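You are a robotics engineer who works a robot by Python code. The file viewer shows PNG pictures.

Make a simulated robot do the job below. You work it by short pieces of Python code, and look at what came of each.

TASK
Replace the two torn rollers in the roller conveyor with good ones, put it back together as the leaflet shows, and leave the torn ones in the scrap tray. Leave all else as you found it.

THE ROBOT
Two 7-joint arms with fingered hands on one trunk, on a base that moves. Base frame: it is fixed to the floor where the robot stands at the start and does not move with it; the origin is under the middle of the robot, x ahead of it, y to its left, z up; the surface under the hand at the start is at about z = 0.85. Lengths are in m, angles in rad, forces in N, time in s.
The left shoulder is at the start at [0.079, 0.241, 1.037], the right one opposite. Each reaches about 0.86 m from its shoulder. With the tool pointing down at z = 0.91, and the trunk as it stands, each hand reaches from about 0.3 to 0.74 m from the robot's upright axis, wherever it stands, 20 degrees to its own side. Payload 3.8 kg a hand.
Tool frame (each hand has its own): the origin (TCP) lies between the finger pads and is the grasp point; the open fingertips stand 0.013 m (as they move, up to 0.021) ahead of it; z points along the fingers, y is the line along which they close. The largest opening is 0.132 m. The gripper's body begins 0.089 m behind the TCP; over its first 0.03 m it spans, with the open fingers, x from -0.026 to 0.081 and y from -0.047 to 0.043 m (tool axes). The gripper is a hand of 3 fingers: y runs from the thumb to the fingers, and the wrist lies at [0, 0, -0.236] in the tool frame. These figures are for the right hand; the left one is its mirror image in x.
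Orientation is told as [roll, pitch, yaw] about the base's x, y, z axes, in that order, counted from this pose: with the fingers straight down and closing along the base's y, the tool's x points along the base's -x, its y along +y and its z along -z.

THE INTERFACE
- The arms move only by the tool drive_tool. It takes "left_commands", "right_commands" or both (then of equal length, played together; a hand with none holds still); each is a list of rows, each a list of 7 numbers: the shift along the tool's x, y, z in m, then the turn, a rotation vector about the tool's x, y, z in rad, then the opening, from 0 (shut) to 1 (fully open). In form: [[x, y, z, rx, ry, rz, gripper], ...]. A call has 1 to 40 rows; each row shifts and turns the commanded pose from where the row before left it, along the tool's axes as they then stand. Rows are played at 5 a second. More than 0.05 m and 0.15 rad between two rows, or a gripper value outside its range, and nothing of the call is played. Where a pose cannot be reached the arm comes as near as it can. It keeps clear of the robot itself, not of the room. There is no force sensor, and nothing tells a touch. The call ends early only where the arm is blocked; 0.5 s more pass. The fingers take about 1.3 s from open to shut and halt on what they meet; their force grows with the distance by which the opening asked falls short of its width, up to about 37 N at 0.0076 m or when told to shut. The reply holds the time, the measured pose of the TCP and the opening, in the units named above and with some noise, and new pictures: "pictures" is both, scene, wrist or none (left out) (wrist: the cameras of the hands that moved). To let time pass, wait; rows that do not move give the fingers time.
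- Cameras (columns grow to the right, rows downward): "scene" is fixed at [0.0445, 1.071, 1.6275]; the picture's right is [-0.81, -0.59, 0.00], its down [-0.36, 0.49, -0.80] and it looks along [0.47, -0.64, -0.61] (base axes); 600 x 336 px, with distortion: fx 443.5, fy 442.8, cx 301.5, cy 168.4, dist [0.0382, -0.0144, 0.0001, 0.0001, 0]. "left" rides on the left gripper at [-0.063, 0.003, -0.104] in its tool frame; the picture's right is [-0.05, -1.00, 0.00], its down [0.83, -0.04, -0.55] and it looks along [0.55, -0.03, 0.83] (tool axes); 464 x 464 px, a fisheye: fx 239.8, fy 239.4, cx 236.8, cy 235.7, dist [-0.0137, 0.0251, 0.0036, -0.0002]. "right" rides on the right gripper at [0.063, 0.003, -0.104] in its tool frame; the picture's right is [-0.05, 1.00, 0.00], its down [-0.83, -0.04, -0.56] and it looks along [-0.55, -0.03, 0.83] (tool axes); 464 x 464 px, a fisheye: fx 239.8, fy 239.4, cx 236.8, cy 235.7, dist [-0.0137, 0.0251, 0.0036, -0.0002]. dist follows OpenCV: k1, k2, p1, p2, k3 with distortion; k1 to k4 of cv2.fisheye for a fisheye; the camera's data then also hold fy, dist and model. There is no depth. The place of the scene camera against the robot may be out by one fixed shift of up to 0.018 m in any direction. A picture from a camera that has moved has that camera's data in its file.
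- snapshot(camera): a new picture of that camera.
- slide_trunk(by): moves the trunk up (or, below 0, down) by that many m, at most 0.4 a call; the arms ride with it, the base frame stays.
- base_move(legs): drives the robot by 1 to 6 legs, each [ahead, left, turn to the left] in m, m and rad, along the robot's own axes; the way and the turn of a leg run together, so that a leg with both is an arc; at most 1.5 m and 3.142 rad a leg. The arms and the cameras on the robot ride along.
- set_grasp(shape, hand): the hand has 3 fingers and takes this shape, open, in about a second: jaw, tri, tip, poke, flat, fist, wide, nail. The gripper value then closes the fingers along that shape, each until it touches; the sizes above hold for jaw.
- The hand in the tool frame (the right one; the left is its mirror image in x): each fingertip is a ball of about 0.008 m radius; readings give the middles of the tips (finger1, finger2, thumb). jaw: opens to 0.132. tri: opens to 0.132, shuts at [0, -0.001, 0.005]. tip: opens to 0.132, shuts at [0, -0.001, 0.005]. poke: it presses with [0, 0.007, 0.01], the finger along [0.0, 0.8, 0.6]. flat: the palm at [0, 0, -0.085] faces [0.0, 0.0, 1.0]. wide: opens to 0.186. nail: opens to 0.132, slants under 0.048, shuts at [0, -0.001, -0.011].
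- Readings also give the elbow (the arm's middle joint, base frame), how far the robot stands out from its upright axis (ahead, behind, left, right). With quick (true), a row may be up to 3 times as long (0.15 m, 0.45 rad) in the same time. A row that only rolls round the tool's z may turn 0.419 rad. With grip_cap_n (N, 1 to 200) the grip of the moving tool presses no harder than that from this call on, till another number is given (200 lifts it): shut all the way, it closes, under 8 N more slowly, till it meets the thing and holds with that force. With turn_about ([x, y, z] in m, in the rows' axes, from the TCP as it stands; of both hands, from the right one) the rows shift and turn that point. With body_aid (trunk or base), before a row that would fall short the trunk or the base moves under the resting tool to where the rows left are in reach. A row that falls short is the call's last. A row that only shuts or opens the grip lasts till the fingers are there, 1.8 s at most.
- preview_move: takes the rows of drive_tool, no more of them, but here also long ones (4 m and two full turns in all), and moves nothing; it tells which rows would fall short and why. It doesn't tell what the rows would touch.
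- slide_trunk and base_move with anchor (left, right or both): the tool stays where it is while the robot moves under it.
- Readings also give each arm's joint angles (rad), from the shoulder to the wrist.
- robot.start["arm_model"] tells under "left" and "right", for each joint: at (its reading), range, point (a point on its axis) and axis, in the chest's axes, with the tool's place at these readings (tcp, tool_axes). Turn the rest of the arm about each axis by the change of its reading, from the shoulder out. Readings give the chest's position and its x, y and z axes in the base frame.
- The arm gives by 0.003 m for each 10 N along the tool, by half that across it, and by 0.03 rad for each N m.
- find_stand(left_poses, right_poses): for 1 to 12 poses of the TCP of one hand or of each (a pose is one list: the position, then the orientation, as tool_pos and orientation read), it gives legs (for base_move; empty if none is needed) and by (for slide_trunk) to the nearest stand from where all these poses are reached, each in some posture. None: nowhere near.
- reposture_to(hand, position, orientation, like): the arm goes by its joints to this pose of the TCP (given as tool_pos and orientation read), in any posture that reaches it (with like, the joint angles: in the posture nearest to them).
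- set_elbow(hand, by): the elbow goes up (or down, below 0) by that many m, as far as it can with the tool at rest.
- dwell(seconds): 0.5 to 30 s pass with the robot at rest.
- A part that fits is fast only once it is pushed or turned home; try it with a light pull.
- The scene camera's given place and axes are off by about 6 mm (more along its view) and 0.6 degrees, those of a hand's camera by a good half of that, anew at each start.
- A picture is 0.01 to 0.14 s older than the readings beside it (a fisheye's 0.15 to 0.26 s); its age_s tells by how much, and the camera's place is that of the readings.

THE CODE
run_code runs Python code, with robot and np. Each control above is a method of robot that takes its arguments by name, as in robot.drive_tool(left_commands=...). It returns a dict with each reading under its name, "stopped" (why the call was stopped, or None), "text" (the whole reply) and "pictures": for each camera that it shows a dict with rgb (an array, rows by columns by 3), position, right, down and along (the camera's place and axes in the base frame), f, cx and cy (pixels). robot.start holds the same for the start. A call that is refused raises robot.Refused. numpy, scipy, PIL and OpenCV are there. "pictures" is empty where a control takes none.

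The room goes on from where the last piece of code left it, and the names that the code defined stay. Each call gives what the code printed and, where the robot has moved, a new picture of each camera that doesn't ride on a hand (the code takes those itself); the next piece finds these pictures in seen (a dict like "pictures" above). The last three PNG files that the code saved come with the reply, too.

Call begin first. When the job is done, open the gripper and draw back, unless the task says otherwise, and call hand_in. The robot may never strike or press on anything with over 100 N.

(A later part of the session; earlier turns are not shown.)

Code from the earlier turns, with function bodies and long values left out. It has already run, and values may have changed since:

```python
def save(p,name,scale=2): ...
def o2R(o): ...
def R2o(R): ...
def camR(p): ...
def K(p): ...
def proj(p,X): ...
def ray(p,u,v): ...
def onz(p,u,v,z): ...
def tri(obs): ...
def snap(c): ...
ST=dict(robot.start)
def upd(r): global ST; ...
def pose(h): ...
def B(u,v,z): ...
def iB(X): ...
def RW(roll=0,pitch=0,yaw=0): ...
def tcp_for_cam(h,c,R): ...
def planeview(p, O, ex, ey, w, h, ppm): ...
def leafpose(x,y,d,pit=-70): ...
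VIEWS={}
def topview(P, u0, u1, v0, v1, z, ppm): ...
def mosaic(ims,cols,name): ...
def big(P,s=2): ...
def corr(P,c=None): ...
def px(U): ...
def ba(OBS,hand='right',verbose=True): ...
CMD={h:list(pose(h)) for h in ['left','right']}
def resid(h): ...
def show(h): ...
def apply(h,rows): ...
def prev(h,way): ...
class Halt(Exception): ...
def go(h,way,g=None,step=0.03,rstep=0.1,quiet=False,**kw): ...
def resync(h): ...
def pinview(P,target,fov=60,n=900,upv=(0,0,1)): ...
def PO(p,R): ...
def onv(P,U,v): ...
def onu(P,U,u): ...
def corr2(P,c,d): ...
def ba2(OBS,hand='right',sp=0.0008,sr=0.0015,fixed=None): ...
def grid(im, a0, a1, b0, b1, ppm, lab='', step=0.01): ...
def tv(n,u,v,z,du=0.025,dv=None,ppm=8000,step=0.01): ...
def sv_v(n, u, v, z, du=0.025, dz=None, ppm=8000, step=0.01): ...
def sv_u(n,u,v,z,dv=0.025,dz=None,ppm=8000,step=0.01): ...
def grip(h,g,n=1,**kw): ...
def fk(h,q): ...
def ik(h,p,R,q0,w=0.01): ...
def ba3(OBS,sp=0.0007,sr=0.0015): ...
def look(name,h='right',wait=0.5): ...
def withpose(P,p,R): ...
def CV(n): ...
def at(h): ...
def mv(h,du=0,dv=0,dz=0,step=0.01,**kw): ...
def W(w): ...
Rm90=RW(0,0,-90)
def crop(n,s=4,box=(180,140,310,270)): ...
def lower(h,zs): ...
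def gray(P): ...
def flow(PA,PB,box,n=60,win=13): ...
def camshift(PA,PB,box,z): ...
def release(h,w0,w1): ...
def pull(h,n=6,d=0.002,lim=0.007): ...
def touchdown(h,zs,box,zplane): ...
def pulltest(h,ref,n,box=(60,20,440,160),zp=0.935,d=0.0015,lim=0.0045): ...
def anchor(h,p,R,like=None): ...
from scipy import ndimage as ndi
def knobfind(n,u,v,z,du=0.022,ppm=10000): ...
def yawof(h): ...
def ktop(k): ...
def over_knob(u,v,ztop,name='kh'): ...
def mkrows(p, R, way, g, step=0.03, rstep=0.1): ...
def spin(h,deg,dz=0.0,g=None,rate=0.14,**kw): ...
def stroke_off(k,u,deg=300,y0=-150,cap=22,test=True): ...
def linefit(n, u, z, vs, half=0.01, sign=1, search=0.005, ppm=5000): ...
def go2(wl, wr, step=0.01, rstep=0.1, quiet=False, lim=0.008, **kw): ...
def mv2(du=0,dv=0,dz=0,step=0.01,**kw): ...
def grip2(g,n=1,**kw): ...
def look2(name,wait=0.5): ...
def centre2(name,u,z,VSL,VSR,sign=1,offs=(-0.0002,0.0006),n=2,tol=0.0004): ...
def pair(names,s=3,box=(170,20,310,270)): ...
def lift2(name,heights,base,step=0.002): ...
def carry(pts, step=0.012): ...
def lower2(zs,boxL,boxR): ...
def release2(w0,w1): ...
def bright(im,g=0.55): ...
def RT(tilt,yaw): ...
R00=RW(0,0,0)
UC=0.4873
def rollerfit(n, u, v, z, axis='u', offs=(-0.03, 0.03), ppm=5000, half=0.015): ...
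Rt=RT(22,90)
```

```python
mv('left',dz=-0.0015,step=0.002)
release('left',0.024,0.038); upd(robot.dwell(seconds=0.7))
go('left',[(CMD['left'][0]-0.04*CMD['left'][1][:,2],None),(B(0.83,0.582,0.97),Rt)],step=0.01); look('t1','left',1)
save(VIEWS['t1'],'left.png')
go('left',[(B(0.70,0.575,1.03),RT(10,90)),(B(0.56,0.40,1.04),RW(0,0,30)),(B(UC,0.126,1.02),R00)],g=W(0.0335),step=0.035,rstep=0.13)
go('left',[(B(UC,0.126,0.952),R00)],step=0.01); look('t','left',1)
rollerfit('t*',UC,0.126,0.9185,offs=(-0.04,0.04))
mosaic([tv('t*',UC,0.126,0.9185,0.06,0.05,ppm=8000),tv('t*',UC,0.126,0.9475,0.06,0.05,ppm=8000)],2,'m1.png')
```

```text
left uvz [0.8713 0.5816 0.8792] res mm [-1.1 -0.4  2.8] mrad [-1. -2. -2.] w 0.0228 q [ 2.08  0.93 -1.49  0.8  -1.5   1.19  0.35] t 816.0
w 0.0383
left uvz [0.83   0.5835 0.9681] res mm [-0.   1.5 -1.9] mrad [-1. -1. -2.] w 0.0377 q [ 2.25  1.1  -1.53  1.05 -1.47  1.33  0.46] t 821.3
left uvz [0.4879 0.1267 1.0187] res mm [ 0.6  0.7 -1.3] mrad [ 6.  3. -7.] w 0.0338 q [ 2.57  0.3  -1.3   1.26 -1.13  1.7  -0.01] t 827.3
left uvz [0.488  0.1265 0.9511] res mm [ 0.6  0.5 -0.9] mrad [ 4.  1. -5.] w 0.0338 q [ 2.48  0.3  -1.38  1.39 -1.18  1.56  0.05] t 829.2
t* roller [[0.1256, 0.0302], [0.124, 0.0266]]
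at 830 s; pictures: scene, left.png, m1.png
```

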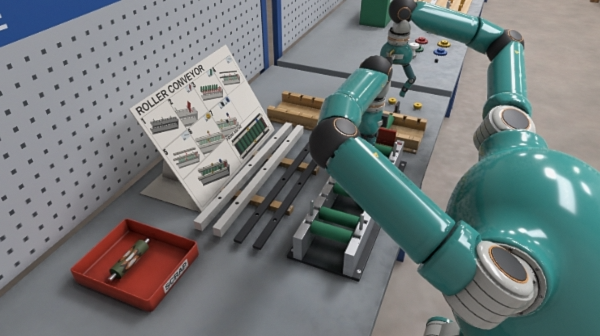

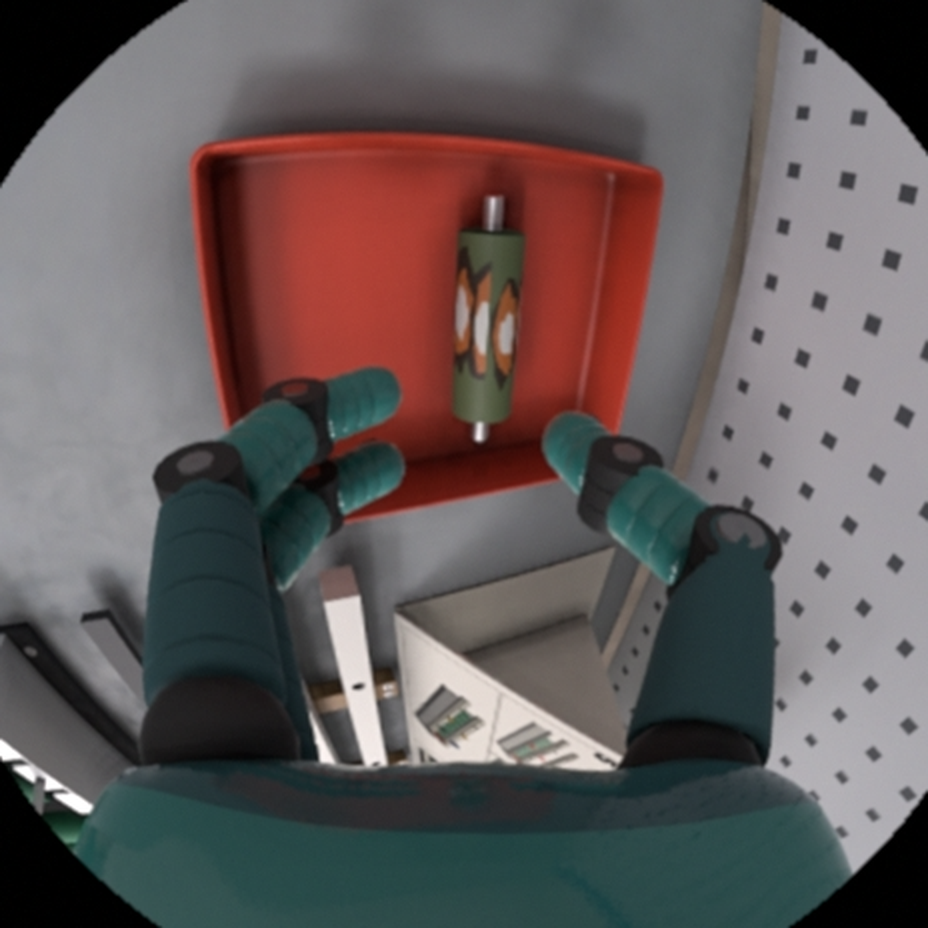

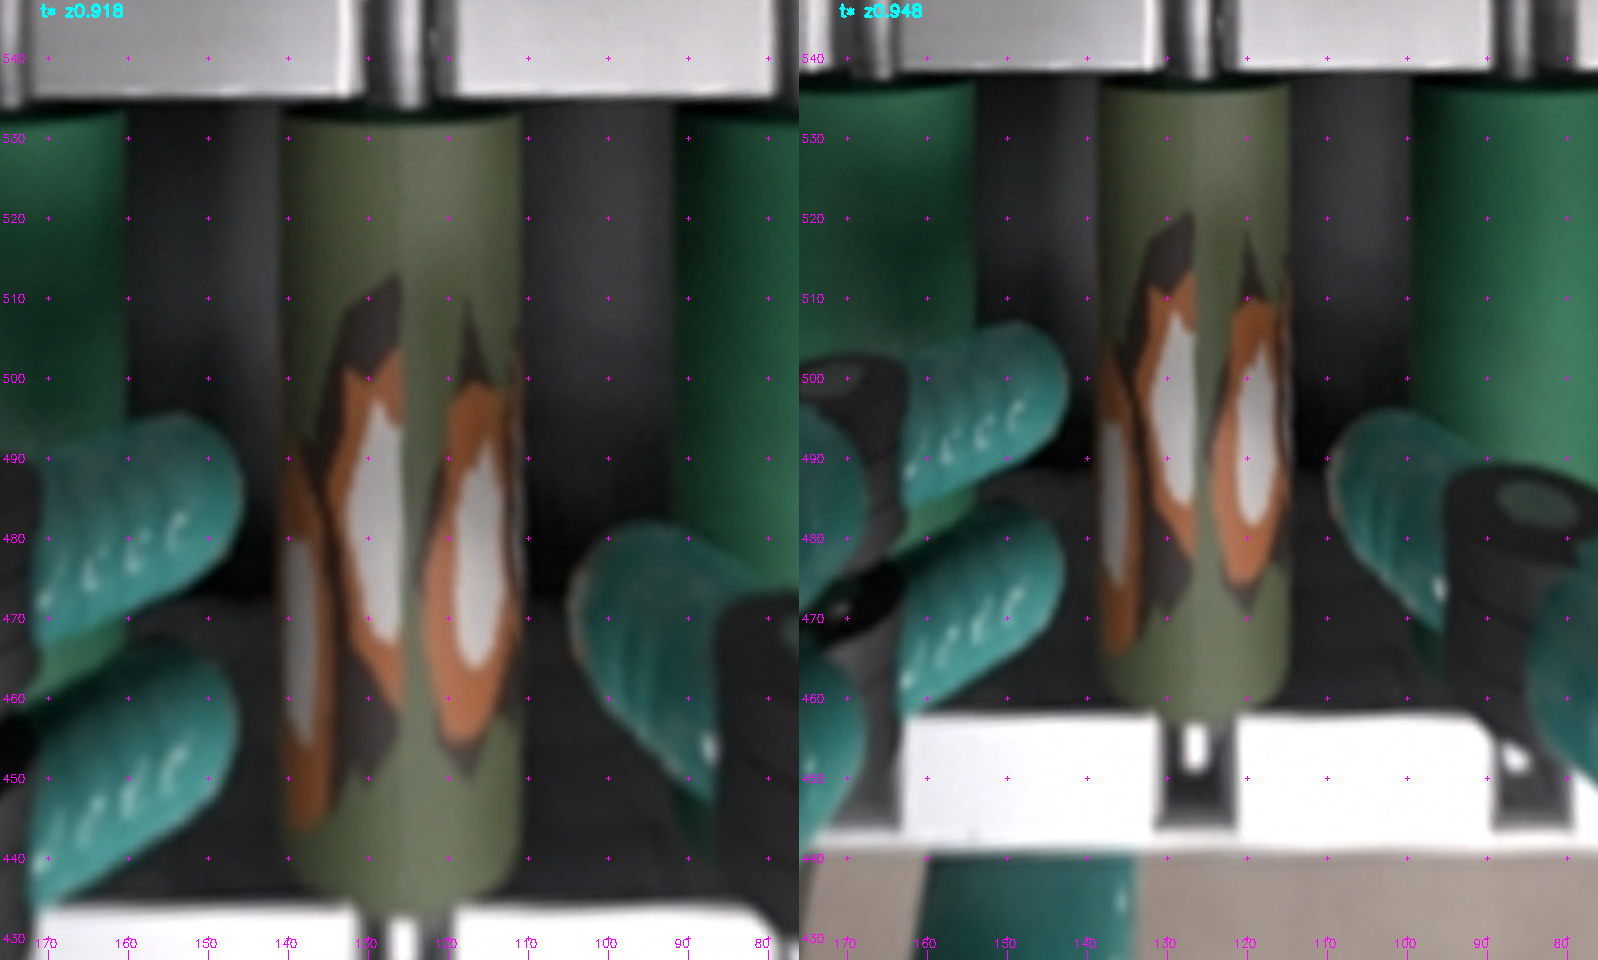

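```python
go('left',[(B(UC,0.1256,0.945),R00),(B(UC,0.1256,0.9255),R00)],step=0.003); look('t0','left')
grip('left',0,grip_cap_n=10); look('t1','left')
mv('left',dz=0.02,step=0.003); look('t2','left')
mosaic([crop(n,3,(140,80,340,290)) for n in ['t0','t1','t2']],3,'m1.png')
assert ST['left_gripper_width']>0.021
go('left',[(B(UC,0.1256,1.025),R00)],step=0.012,quiet=True)
Rt=RT(12,90)
go('left',[(B(0.56,0.42,1.03),RW(0,0,30)),(B(0.70,0.58,1.0),RT(10,90)),(B(0.81,0.582,0.94),Rt)],step=0.028,rstep=0.1)
go('left',[(B(0.816,0.582,0.90),Rt),(B(0.816,0.582,0.879),Rt)],step=0.006); look('t0','left')
save(VIEWS['t0'],'left.png')
```

```text
left uvz [0.4885 0.1268 0.9256] res mm [1.2 1.2 0.1] mrad [ 4.  3. -5.] w 0.0338 q [ 2.45  0.3  -1.4   1.42 -1.22  1.52  0.06] t 832.5
left g 0 w 0.0255 tips [[-11.5, 21.1, 5.6], [11.8, 19.4, 5.5], [-0.3, -21.1, 3.4]]
left uvz [0.4858 0.1257 0.9445] res mm [-1.5  0.1 -1. ] mrad [4. 2. 0.] w 0.0252 q [ 2.48  0.3  -1.38  1.4  -1.19  1.55  0.05] t 836.4
left uvz [0.8101 0.5815 0.9385] res mm [ 0.1 -0.5 -1.5] mrad [ 4. -2. -2.] w 0.0078 q [ 2.21  1.02 -1.52  0.92 -1.41  1.47  0.38] t 844.6
left uvz [0.8158 0.5823 0.8795] res mm [-0.2  0.3  0.5] mrad [ 4. -2. -2.] w 0.0 q [ 2.11  1.01 -1.52  0.95 -1.43  1.36  0.4 ] t 847.4
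at 848 s; pictures: scene, m1.png, left.png
```

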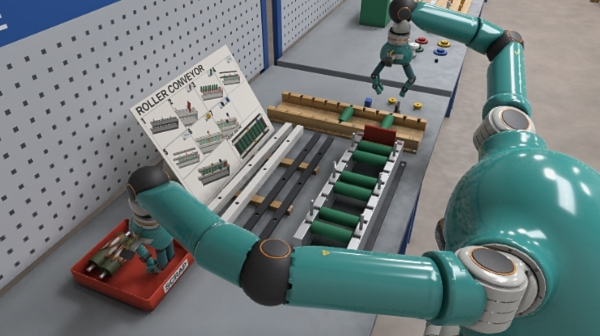

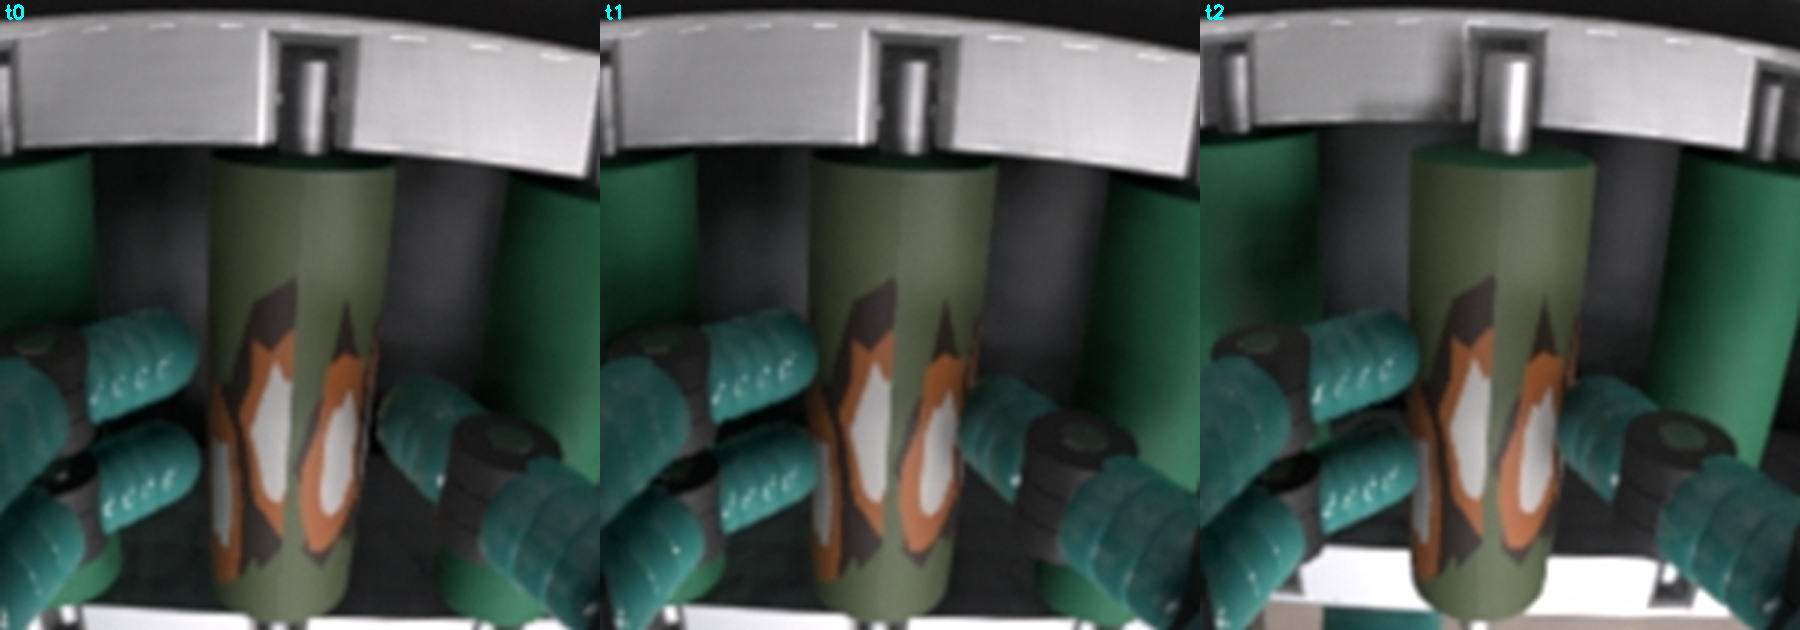

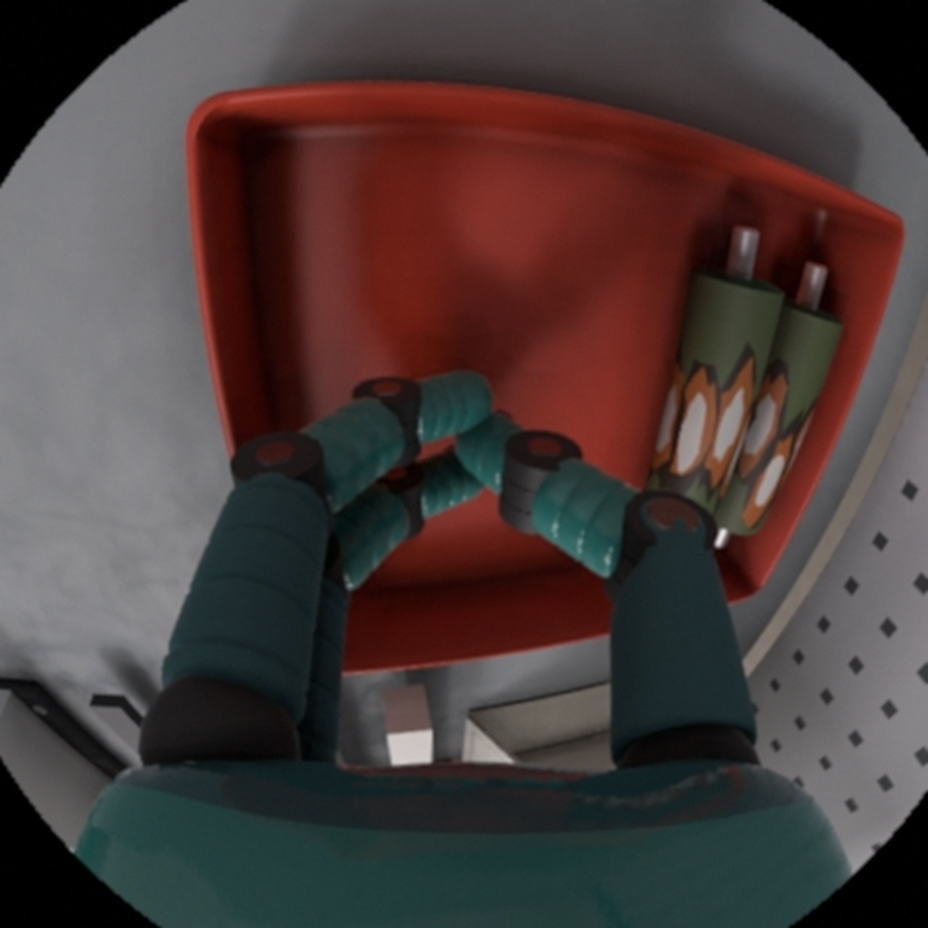

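```python
go('left',[(B(0.81,0.582,0.96),Rt)],g=W(0.035),step=0.015); look('tray2','left')
go('left',[(B(0.70,0.58,1.02),RT(10,90)),(B(0.55,0.56,1.05),RW(0,0,45))],step=0.035,rstep=0.13)
mosaic([tv('tray2',0.865,0.575,0.889,0.13,0.11,ppm=3000,step=0.02)],1,'tray.png')
def spare_survey(u,tag):
    obs=[]
    for du in (-0.05,0.05,0):
        go('right',[(B(u+du,-0.168,0.95),Rm90)],step=0.02,g=W(0.05),quiet=True); P=look(tag,wait=1)
        c=rollerfit(tag+'*',u,-0.168,0.881,axis='v',offs=(0.02,0.035)); obs.append((iB(CV(tag+'*')['position']),c.mean()))
    (a,ua),(b,ub)=obs[:2]
    s=(b[0]-a[0])/((ua-a[0])-(ub-b[0])); z=a[2]-s*(a[2]-0.881); print('axis z',z,'u',a[0]+s*(ua-a[0]))
    return z
zs=spare_survey(0.5035,'sp')
mosaic([tv('sp*',0.5035,-0.168,0.881,0.04,0.08,ppm=8000)],1,'m1.png')
```

```text
left uvz [0.81   0.5805 0.9615] res mm [ 0.  -1.5  1.5] mrad [ 4. -3. -2.] w 0.0341 q [ 2.24  1.01 -1.51  0.88 -1.4   1.51  0.36] t 849.6
left uvz [0.5496 0.5607 1.049 ] res mm [-0.4  0.7 -1. ] mrad [5. 1. 0.] w 0.0342 q [ 2.44  1.5  -1.37  1.84 -1.09  1.86  0.16] t 852.9
sp* roller [[0.5042, 0.0296], [0.5042, 0.0296]]
sp* roller [[0.5049, 0.0306], [0.505, 0.0308]]
sp* roller [[0.5041, 0.029], [0.5041, 0.029]]
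axis z 0.8796864358748033 u 0.5045739292981666
at 859 s; pictures: scene, tray.png, m1.png
```

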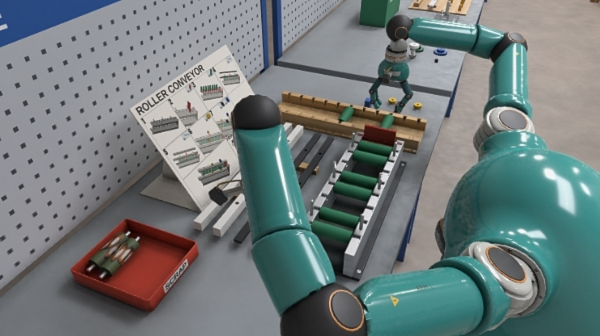

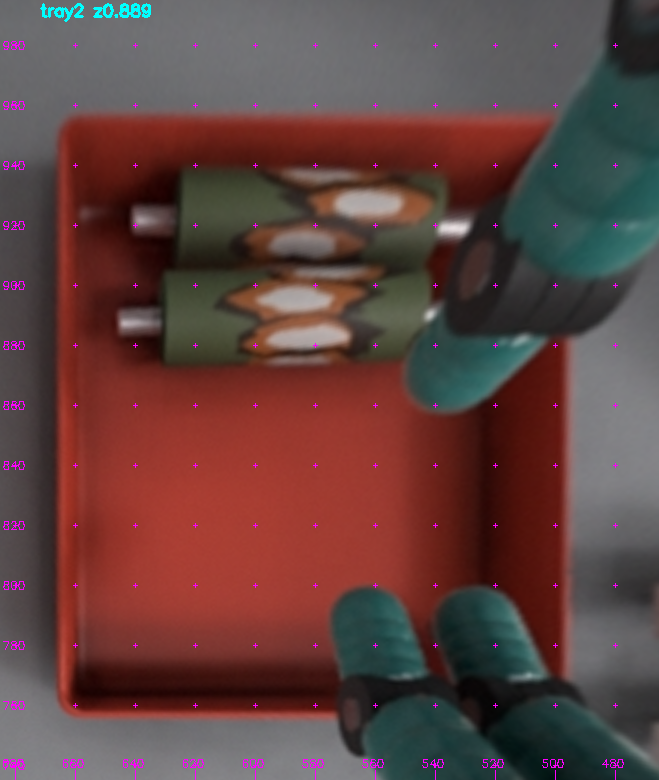

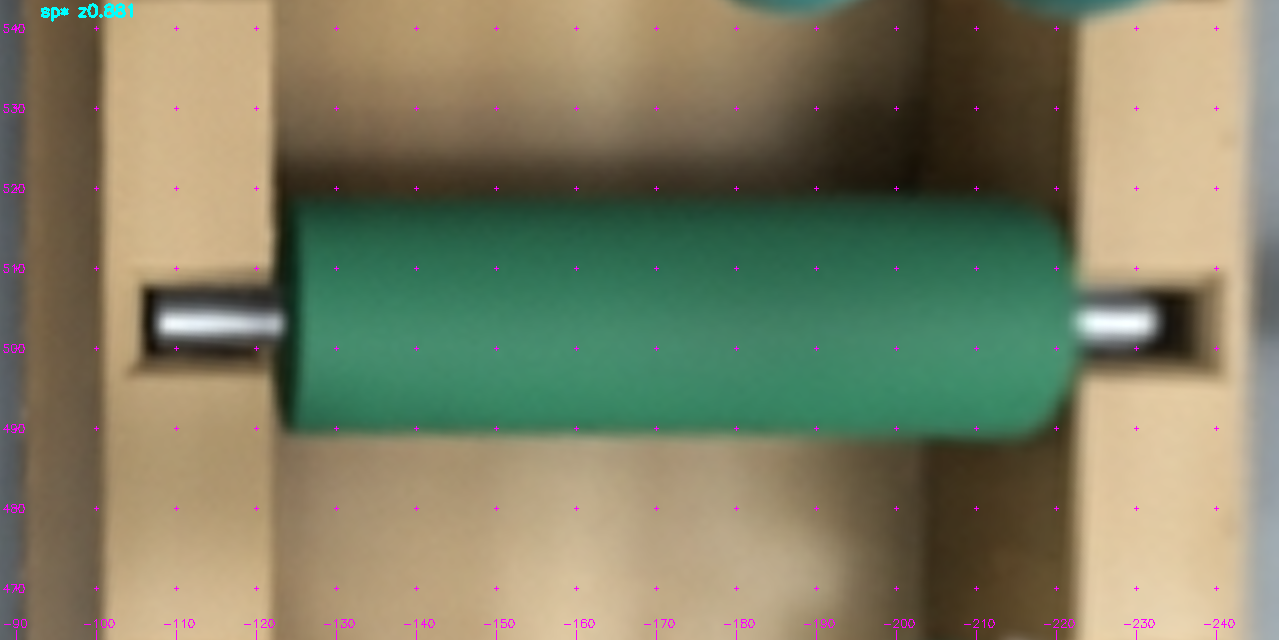

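```python
def pick_spare(u,v,z):
    go('right',[(B(u,v,0.91),Rm90),(B(u,v,z),Rm90)],step=0.008,g=W(0.046)); look('sp0',wait=0.8)
    c=rollerfit('sp0*',u,v,0.881,axis='v',offs=(0.025,0.035)).mean(); print('shift',c+0.0006-u)
    if abs(c+0.0006-u)>0.0006: go('right',[(B(c+0.0006,v,z),Rm90)],quiet=True)
    grip('right',0,grip_cap_n=12); look('sp1')
    mv('right',dz=0.025,step=0.004); look('sp2')
    mosaic([crop(n,3,(140,70,340,310)) for n in ['sp0','sp1','sp2']],3,'m1.png')
pick_spare(0.5049,-0.1685,0.884)
```

```text
right uvz [ 0.5055 -0.169   0.8837] res mm [ 0.6 -0.5 -0.3] mrad [1. 1. 4.] w 0.0463 q [ 2.12  2.03 -1.62  1.96  1.81 -1.49  0.37] t 861.6
sp0* roller [[0.5044, 0.03], [0.5045, 0.0298]]
shift 0.00014999999999998348
right g 0 w 0.0273 tips [[11.8, 19.9, 5.2], [-11.9, 20.9, 4.9], [0.1, -21.4, 3.6]]
right uvz [ 0.504  -0.168   0.9097] res mm [-0.9  0.5  0.7] mrad [ 1. -1.  4.] w 0.0274 q [ 2.15  2.03 -1.56  1.95  1.84 -1.57  0.37] t 866.3
at 867 s; pictures: scene, m1.png
```

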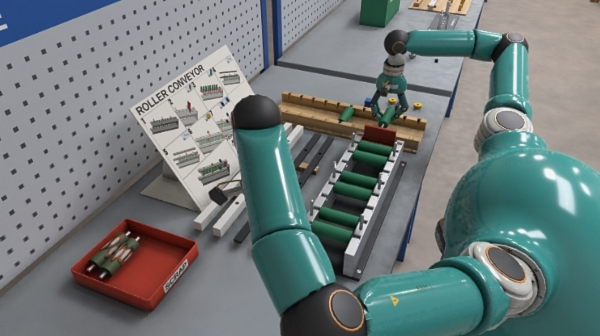

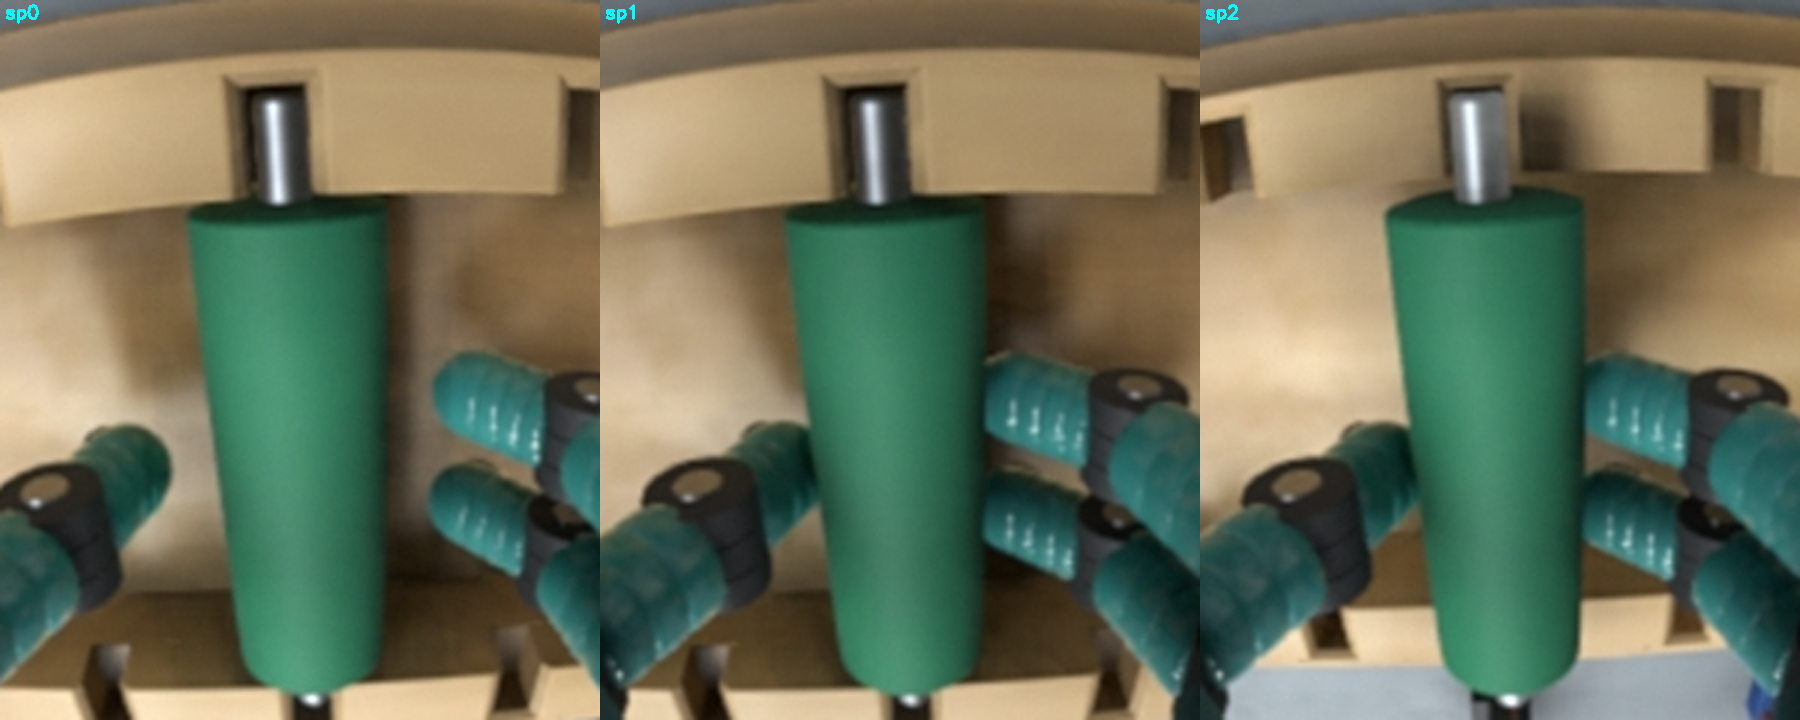

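```python
def to_slot(vs_):
    go('right',[(B(at('right')[0],-0.1685,1.02),Rm90)],step=0.02,quiet=True)
    go('right',[(B(0.50,0.0,1.03),RW(0,0,-45)),(B(UC,vs_,1.02),R00)],step=0.03,rstep=0.12,quiet=True)
    go('right',[(B(UC,vs_,0.948),R00)],step=0.01); look('ins',wait=0.8)
    za=at('right')[2]-0.003
    mosaic([tv('ins*',UC,vs_,0.927,0.08,0.03,ppm=7000),tv('ins*',UC,vs_,za,0.08,0.03,ppm=7000),tv('ins*',UC,vs_,za+0.004,0.08,0.03,ppm=7000)],3,'m1.png')
    save(VIEWS['ins'],'right.png')
to_slot(0.2762)
```

```text
right uvz [0.4877 0.2761 0.9491] res mm [ 0.4 -0.1  1.1] mrad [-4.  2.  1.] w 0.0271 q [ 2.35  0.88 -1.32  2.    1.96 -1.57  0.08] t 874.3
at 875 s; pictures: scene, m1.png, right.png
```

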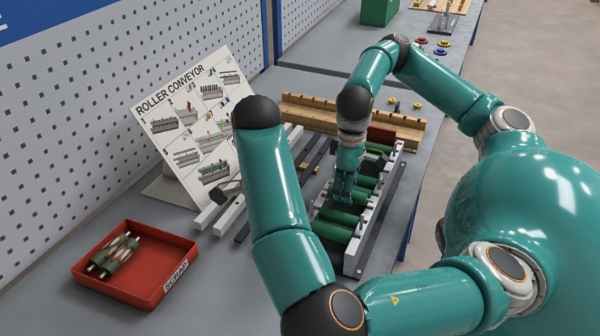

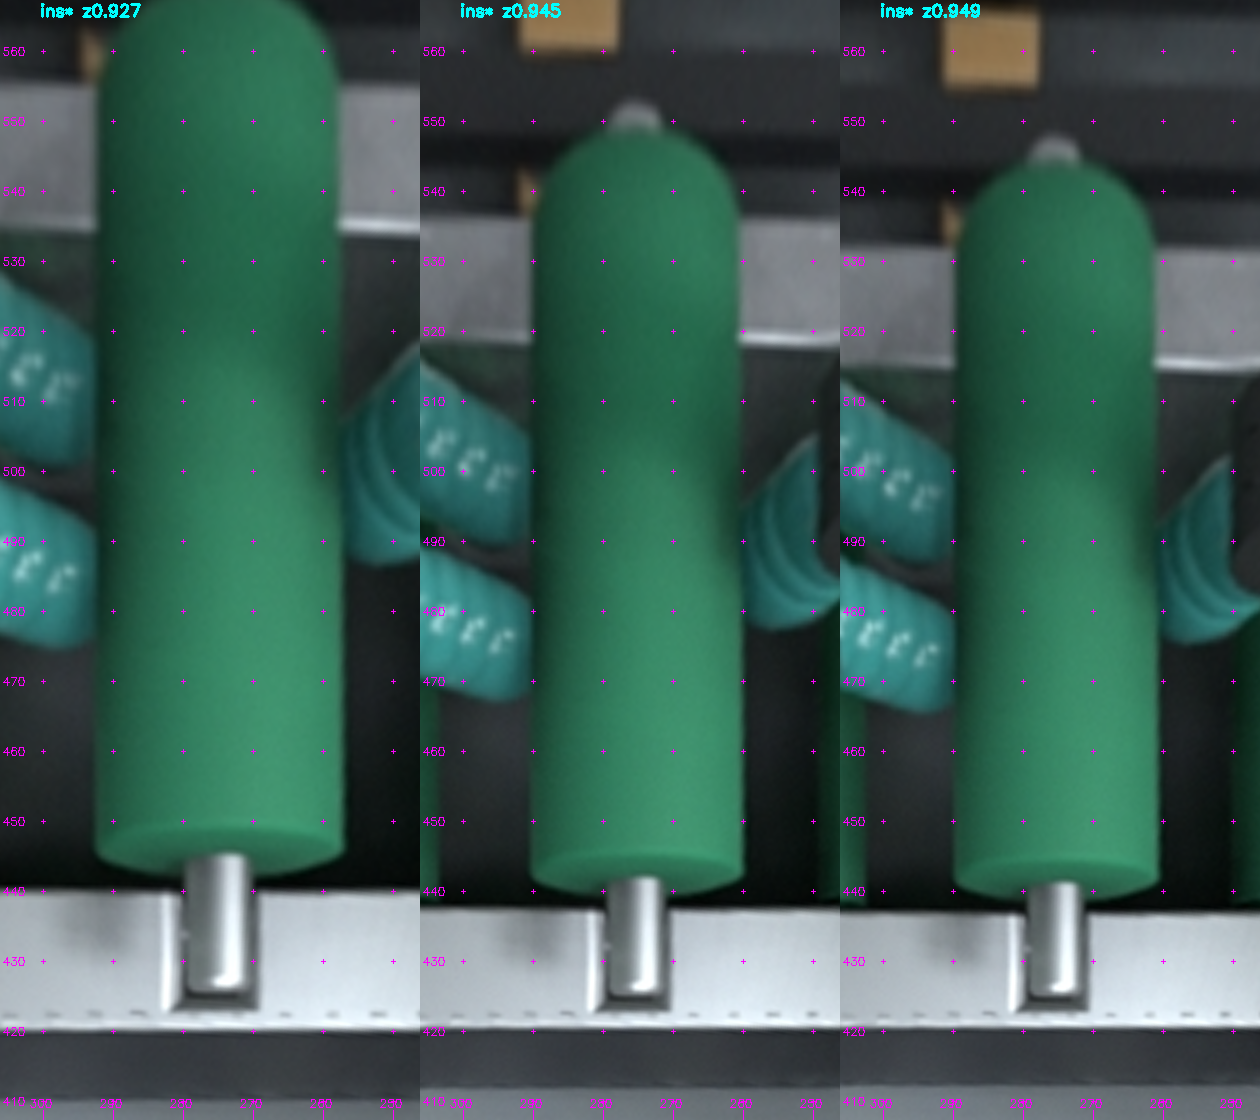

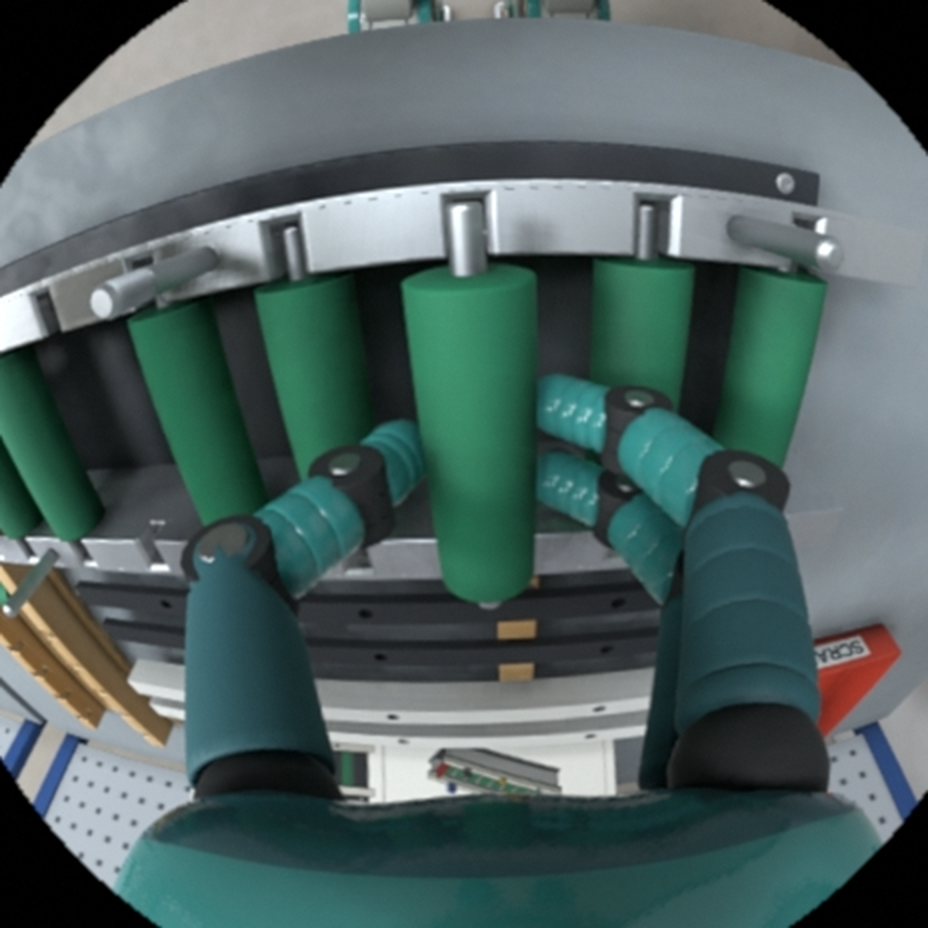

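```python
mv('right',du=0.001,dv=0.0007,quiet=True)
p=at('right'); out=[]
for z in (0.936,0.930,0.924):
    go('right',[(B(p[0],p[1],z),R00)],step=0.002); look('t'); out.append(crop('t',3,(140,70,340,310)))
    if resid('right')[0][2]>0.0028: print('touch'); break
mosaic(out,3,'m1.png')
```

```text
right uvz [0.4875 0.2762 0.9361] res mm [-0.9 -0.6  0.1] mrad [-4.  2.  1.] w 0.0271 q [ 2.33  0.87 -1.33  2.01  1.93 -1.55  0.08] t 877.0
right uvz [0.4876 0.276  0.9314] res mm [-0.7 -0.9  1.4] mrad [-4.  2.  1.] w 0.0271 q [ 2.32  0.87 -1.34  2.02  1.92 -1.54  0.08] t 878.4
right uvz [0.4871 0.2769 0.9256] res mm [-1.2  0.1  1.6] mrad [-4.  2.  1.] w 0.0271 q [ 2.31  0.87 -1.34  2.02  1.9  -1.54  0.09] t 879.7
at 880 s; pictures: scene, m1.png
```

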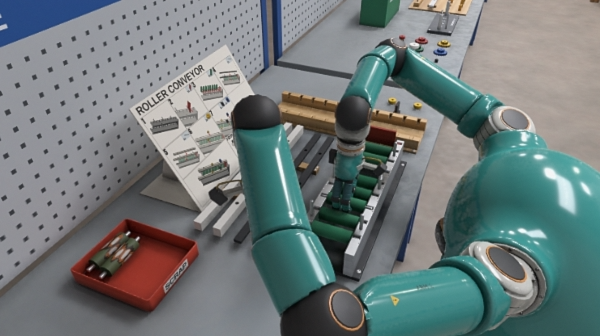

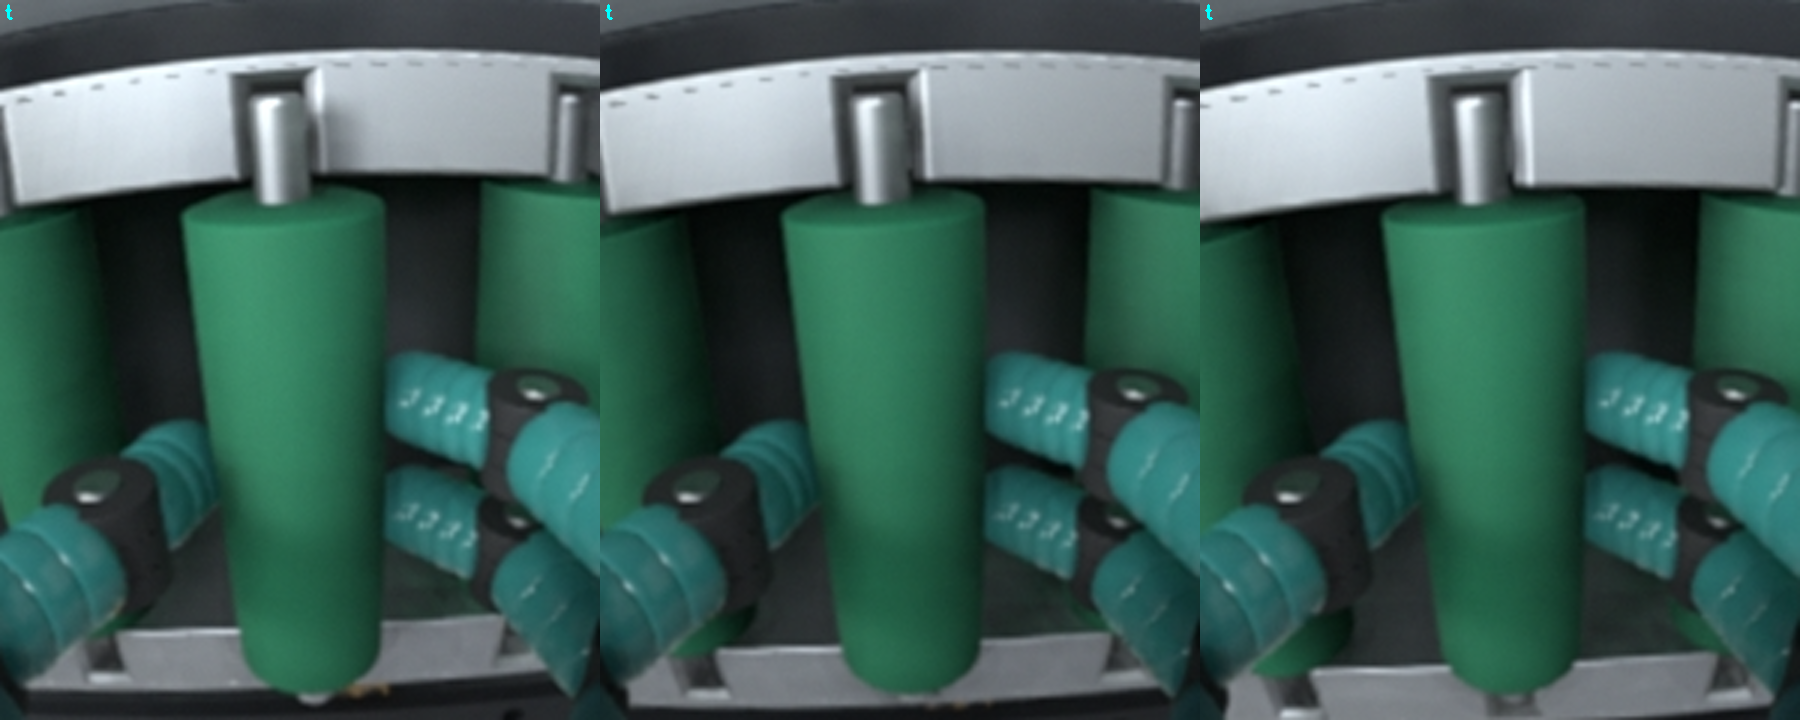

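```python
mv('right',dz=-0.0012,step=0.002,quiet=True)
release('right',0.026,0.0335); look('t0')
mv('right',dz=0.025,step=0.003); mv('right',dz=0.06,step=0.02,quiet=True)
go('right',[(B(0.552,0.276,1.01),R00)],step=0.03); look('bed2b',wait=1)
mosaic([bright(tv(n,0.487,0.276,0.927,0.08,0.07,ppm=6000),0.8) for n in ['bed2*','bed2b*']],2,'bed.png')
go('right',[(B(0.56,0.0,1.02),RW(0,0,-45)),(B(0.6345,-0.168,0.99),Rm90)],step=0.035,rstep=0.13,g=W(0.05))
go('right',[(B(0.6345,-0.168,0.95),Rm90)],step=0.02); look('sp',wait=1)
rollerfit('sp*',0.6345,-0.168,0.881,axis='v',offs=(0.0,0.02,0.035))
mosaic([tv('sp*',0.6345,-0.168,0.881,0.04,0.08,ppm=8000)],1,'m1.png')
```

```text
w 0.0343
right uvz [0.489  0.2766 0.9486] res mm [ 0.7 -0.3  0.8] mrad [-1.  2.  2.] w 0.0328 q [ 2.36  0.88 -1.33  2.    1.96 -1.56  0.07] t 885.2
right uvz [0.5512 0.2772 1.0111] res mm [-0.8  1.2  1.1] mrad [-2.  3.  3.] w 0.0328 q [ 2.41  0.84 -1.29  1.68  1.99 -1.72 -0.16] t 887.4
right uvz [ 0.6363 -0.1687  0.9913] res mm [ 1.8 -0.7  1.3] mrad [-0.  4.  2.] w 0.0488 q [ 2.2   1.59 -1.42  1.3   1.8  -1.81  0.22] t 891.8
right uvz [ 0.6362 -0.1691  0.9501] res mm [ 1.6 -1.1  0.1] mrad [-2.  3.  4.] w 0.0488 q [ 2.11  1.61 -1.43  1.37  1.8  -1.7   0.24] t 892.5
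sp* roller [[0.6363, 0.029], [0.6363, 0.0294], [0.6364, 0.0292]]
at 894 s; pictures: scene, bed.png, m1.png
```

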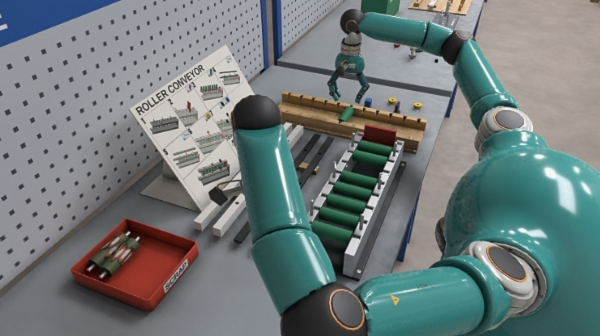

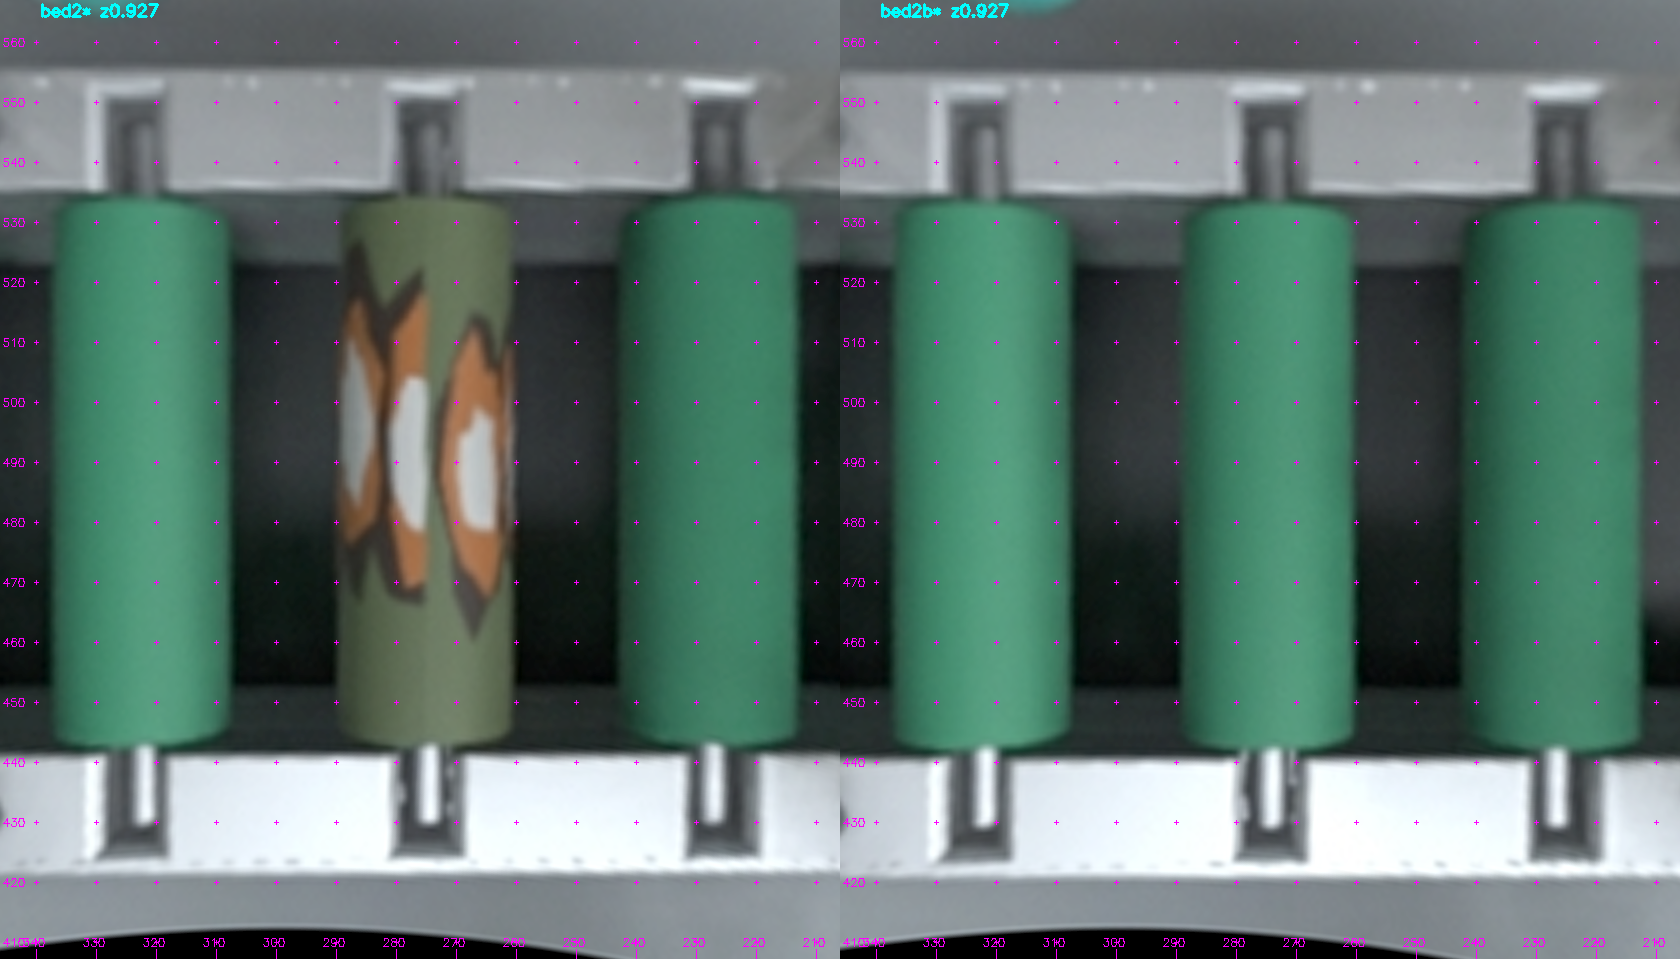

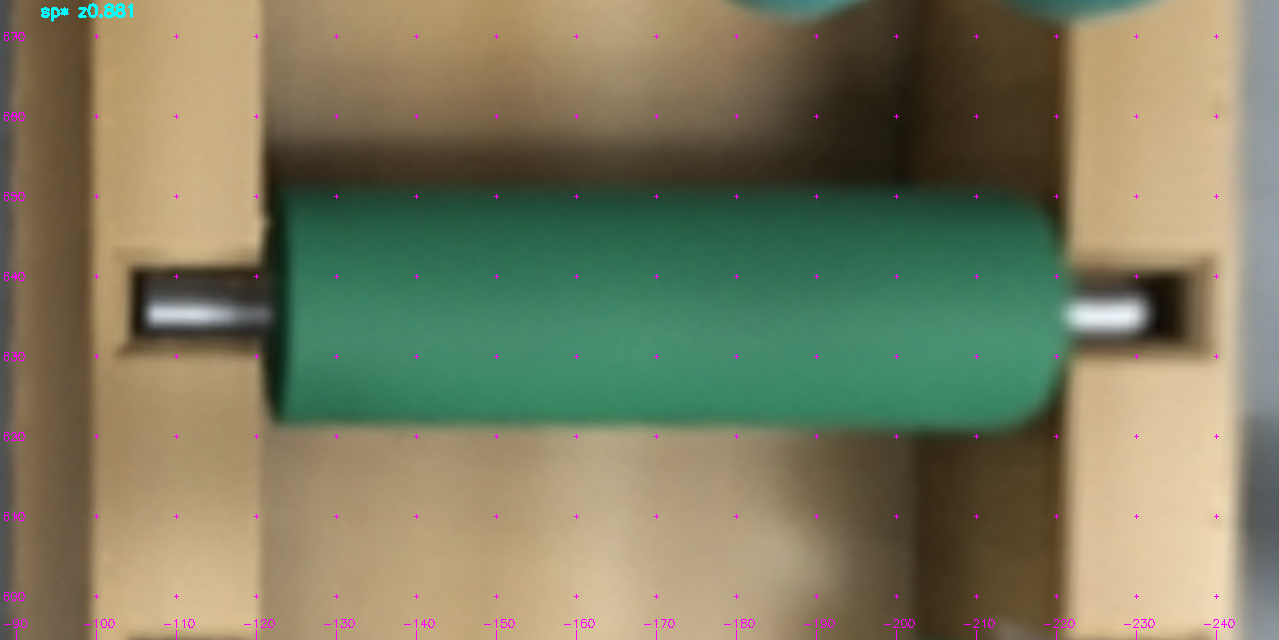

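```python
pick_spare(0.6368,-0.1675,0.884)
import shutil; shutil.copy('m1.png','m0.png')
assert ST['right_gripper_width']>0.024
to_slot(0.1262)
```

```text
right uvz [ 0.6363 -0.1671  0.8834] res mm [-0.5  0.4 -0.6] mrad [-2.  3.  4.] w 0.0458 q [ 2.06  1.63 -1.54  1.45  1.82 -1.52  0.26] t 895.7
sp0* roller [[0.6386, 0.0298], [0.6387, 0.0296]]
shift 0.0024500000000000632
right g 0 w 0.0249 tips [[12.0, 20.1, 5.6], [-12.4, 21.1, 5.1], [0.1, -22.0, 3.3]]
right uvz [ 0.6395 -0.1667  0.9102] res mm [0.2 0.7 1.2] mrad [-2.  3.  4.] w 0.0249 q [ 2.09  1.62 -1.51  1.41  1.82 -1.59  0.25] t 900.6
right uvz [0.4878 0.1259 0.9477] res mm [ 0.5 -0.2 -0.3] mrad [ 3. -4. -0.] w 0.0248 q [ 2.26  1.38 -1.3   2.23  1.99 -1.6  -0.2 ] t 908.1
at 909 s; pictures: scene, m0.png, m1.png, right.png
```

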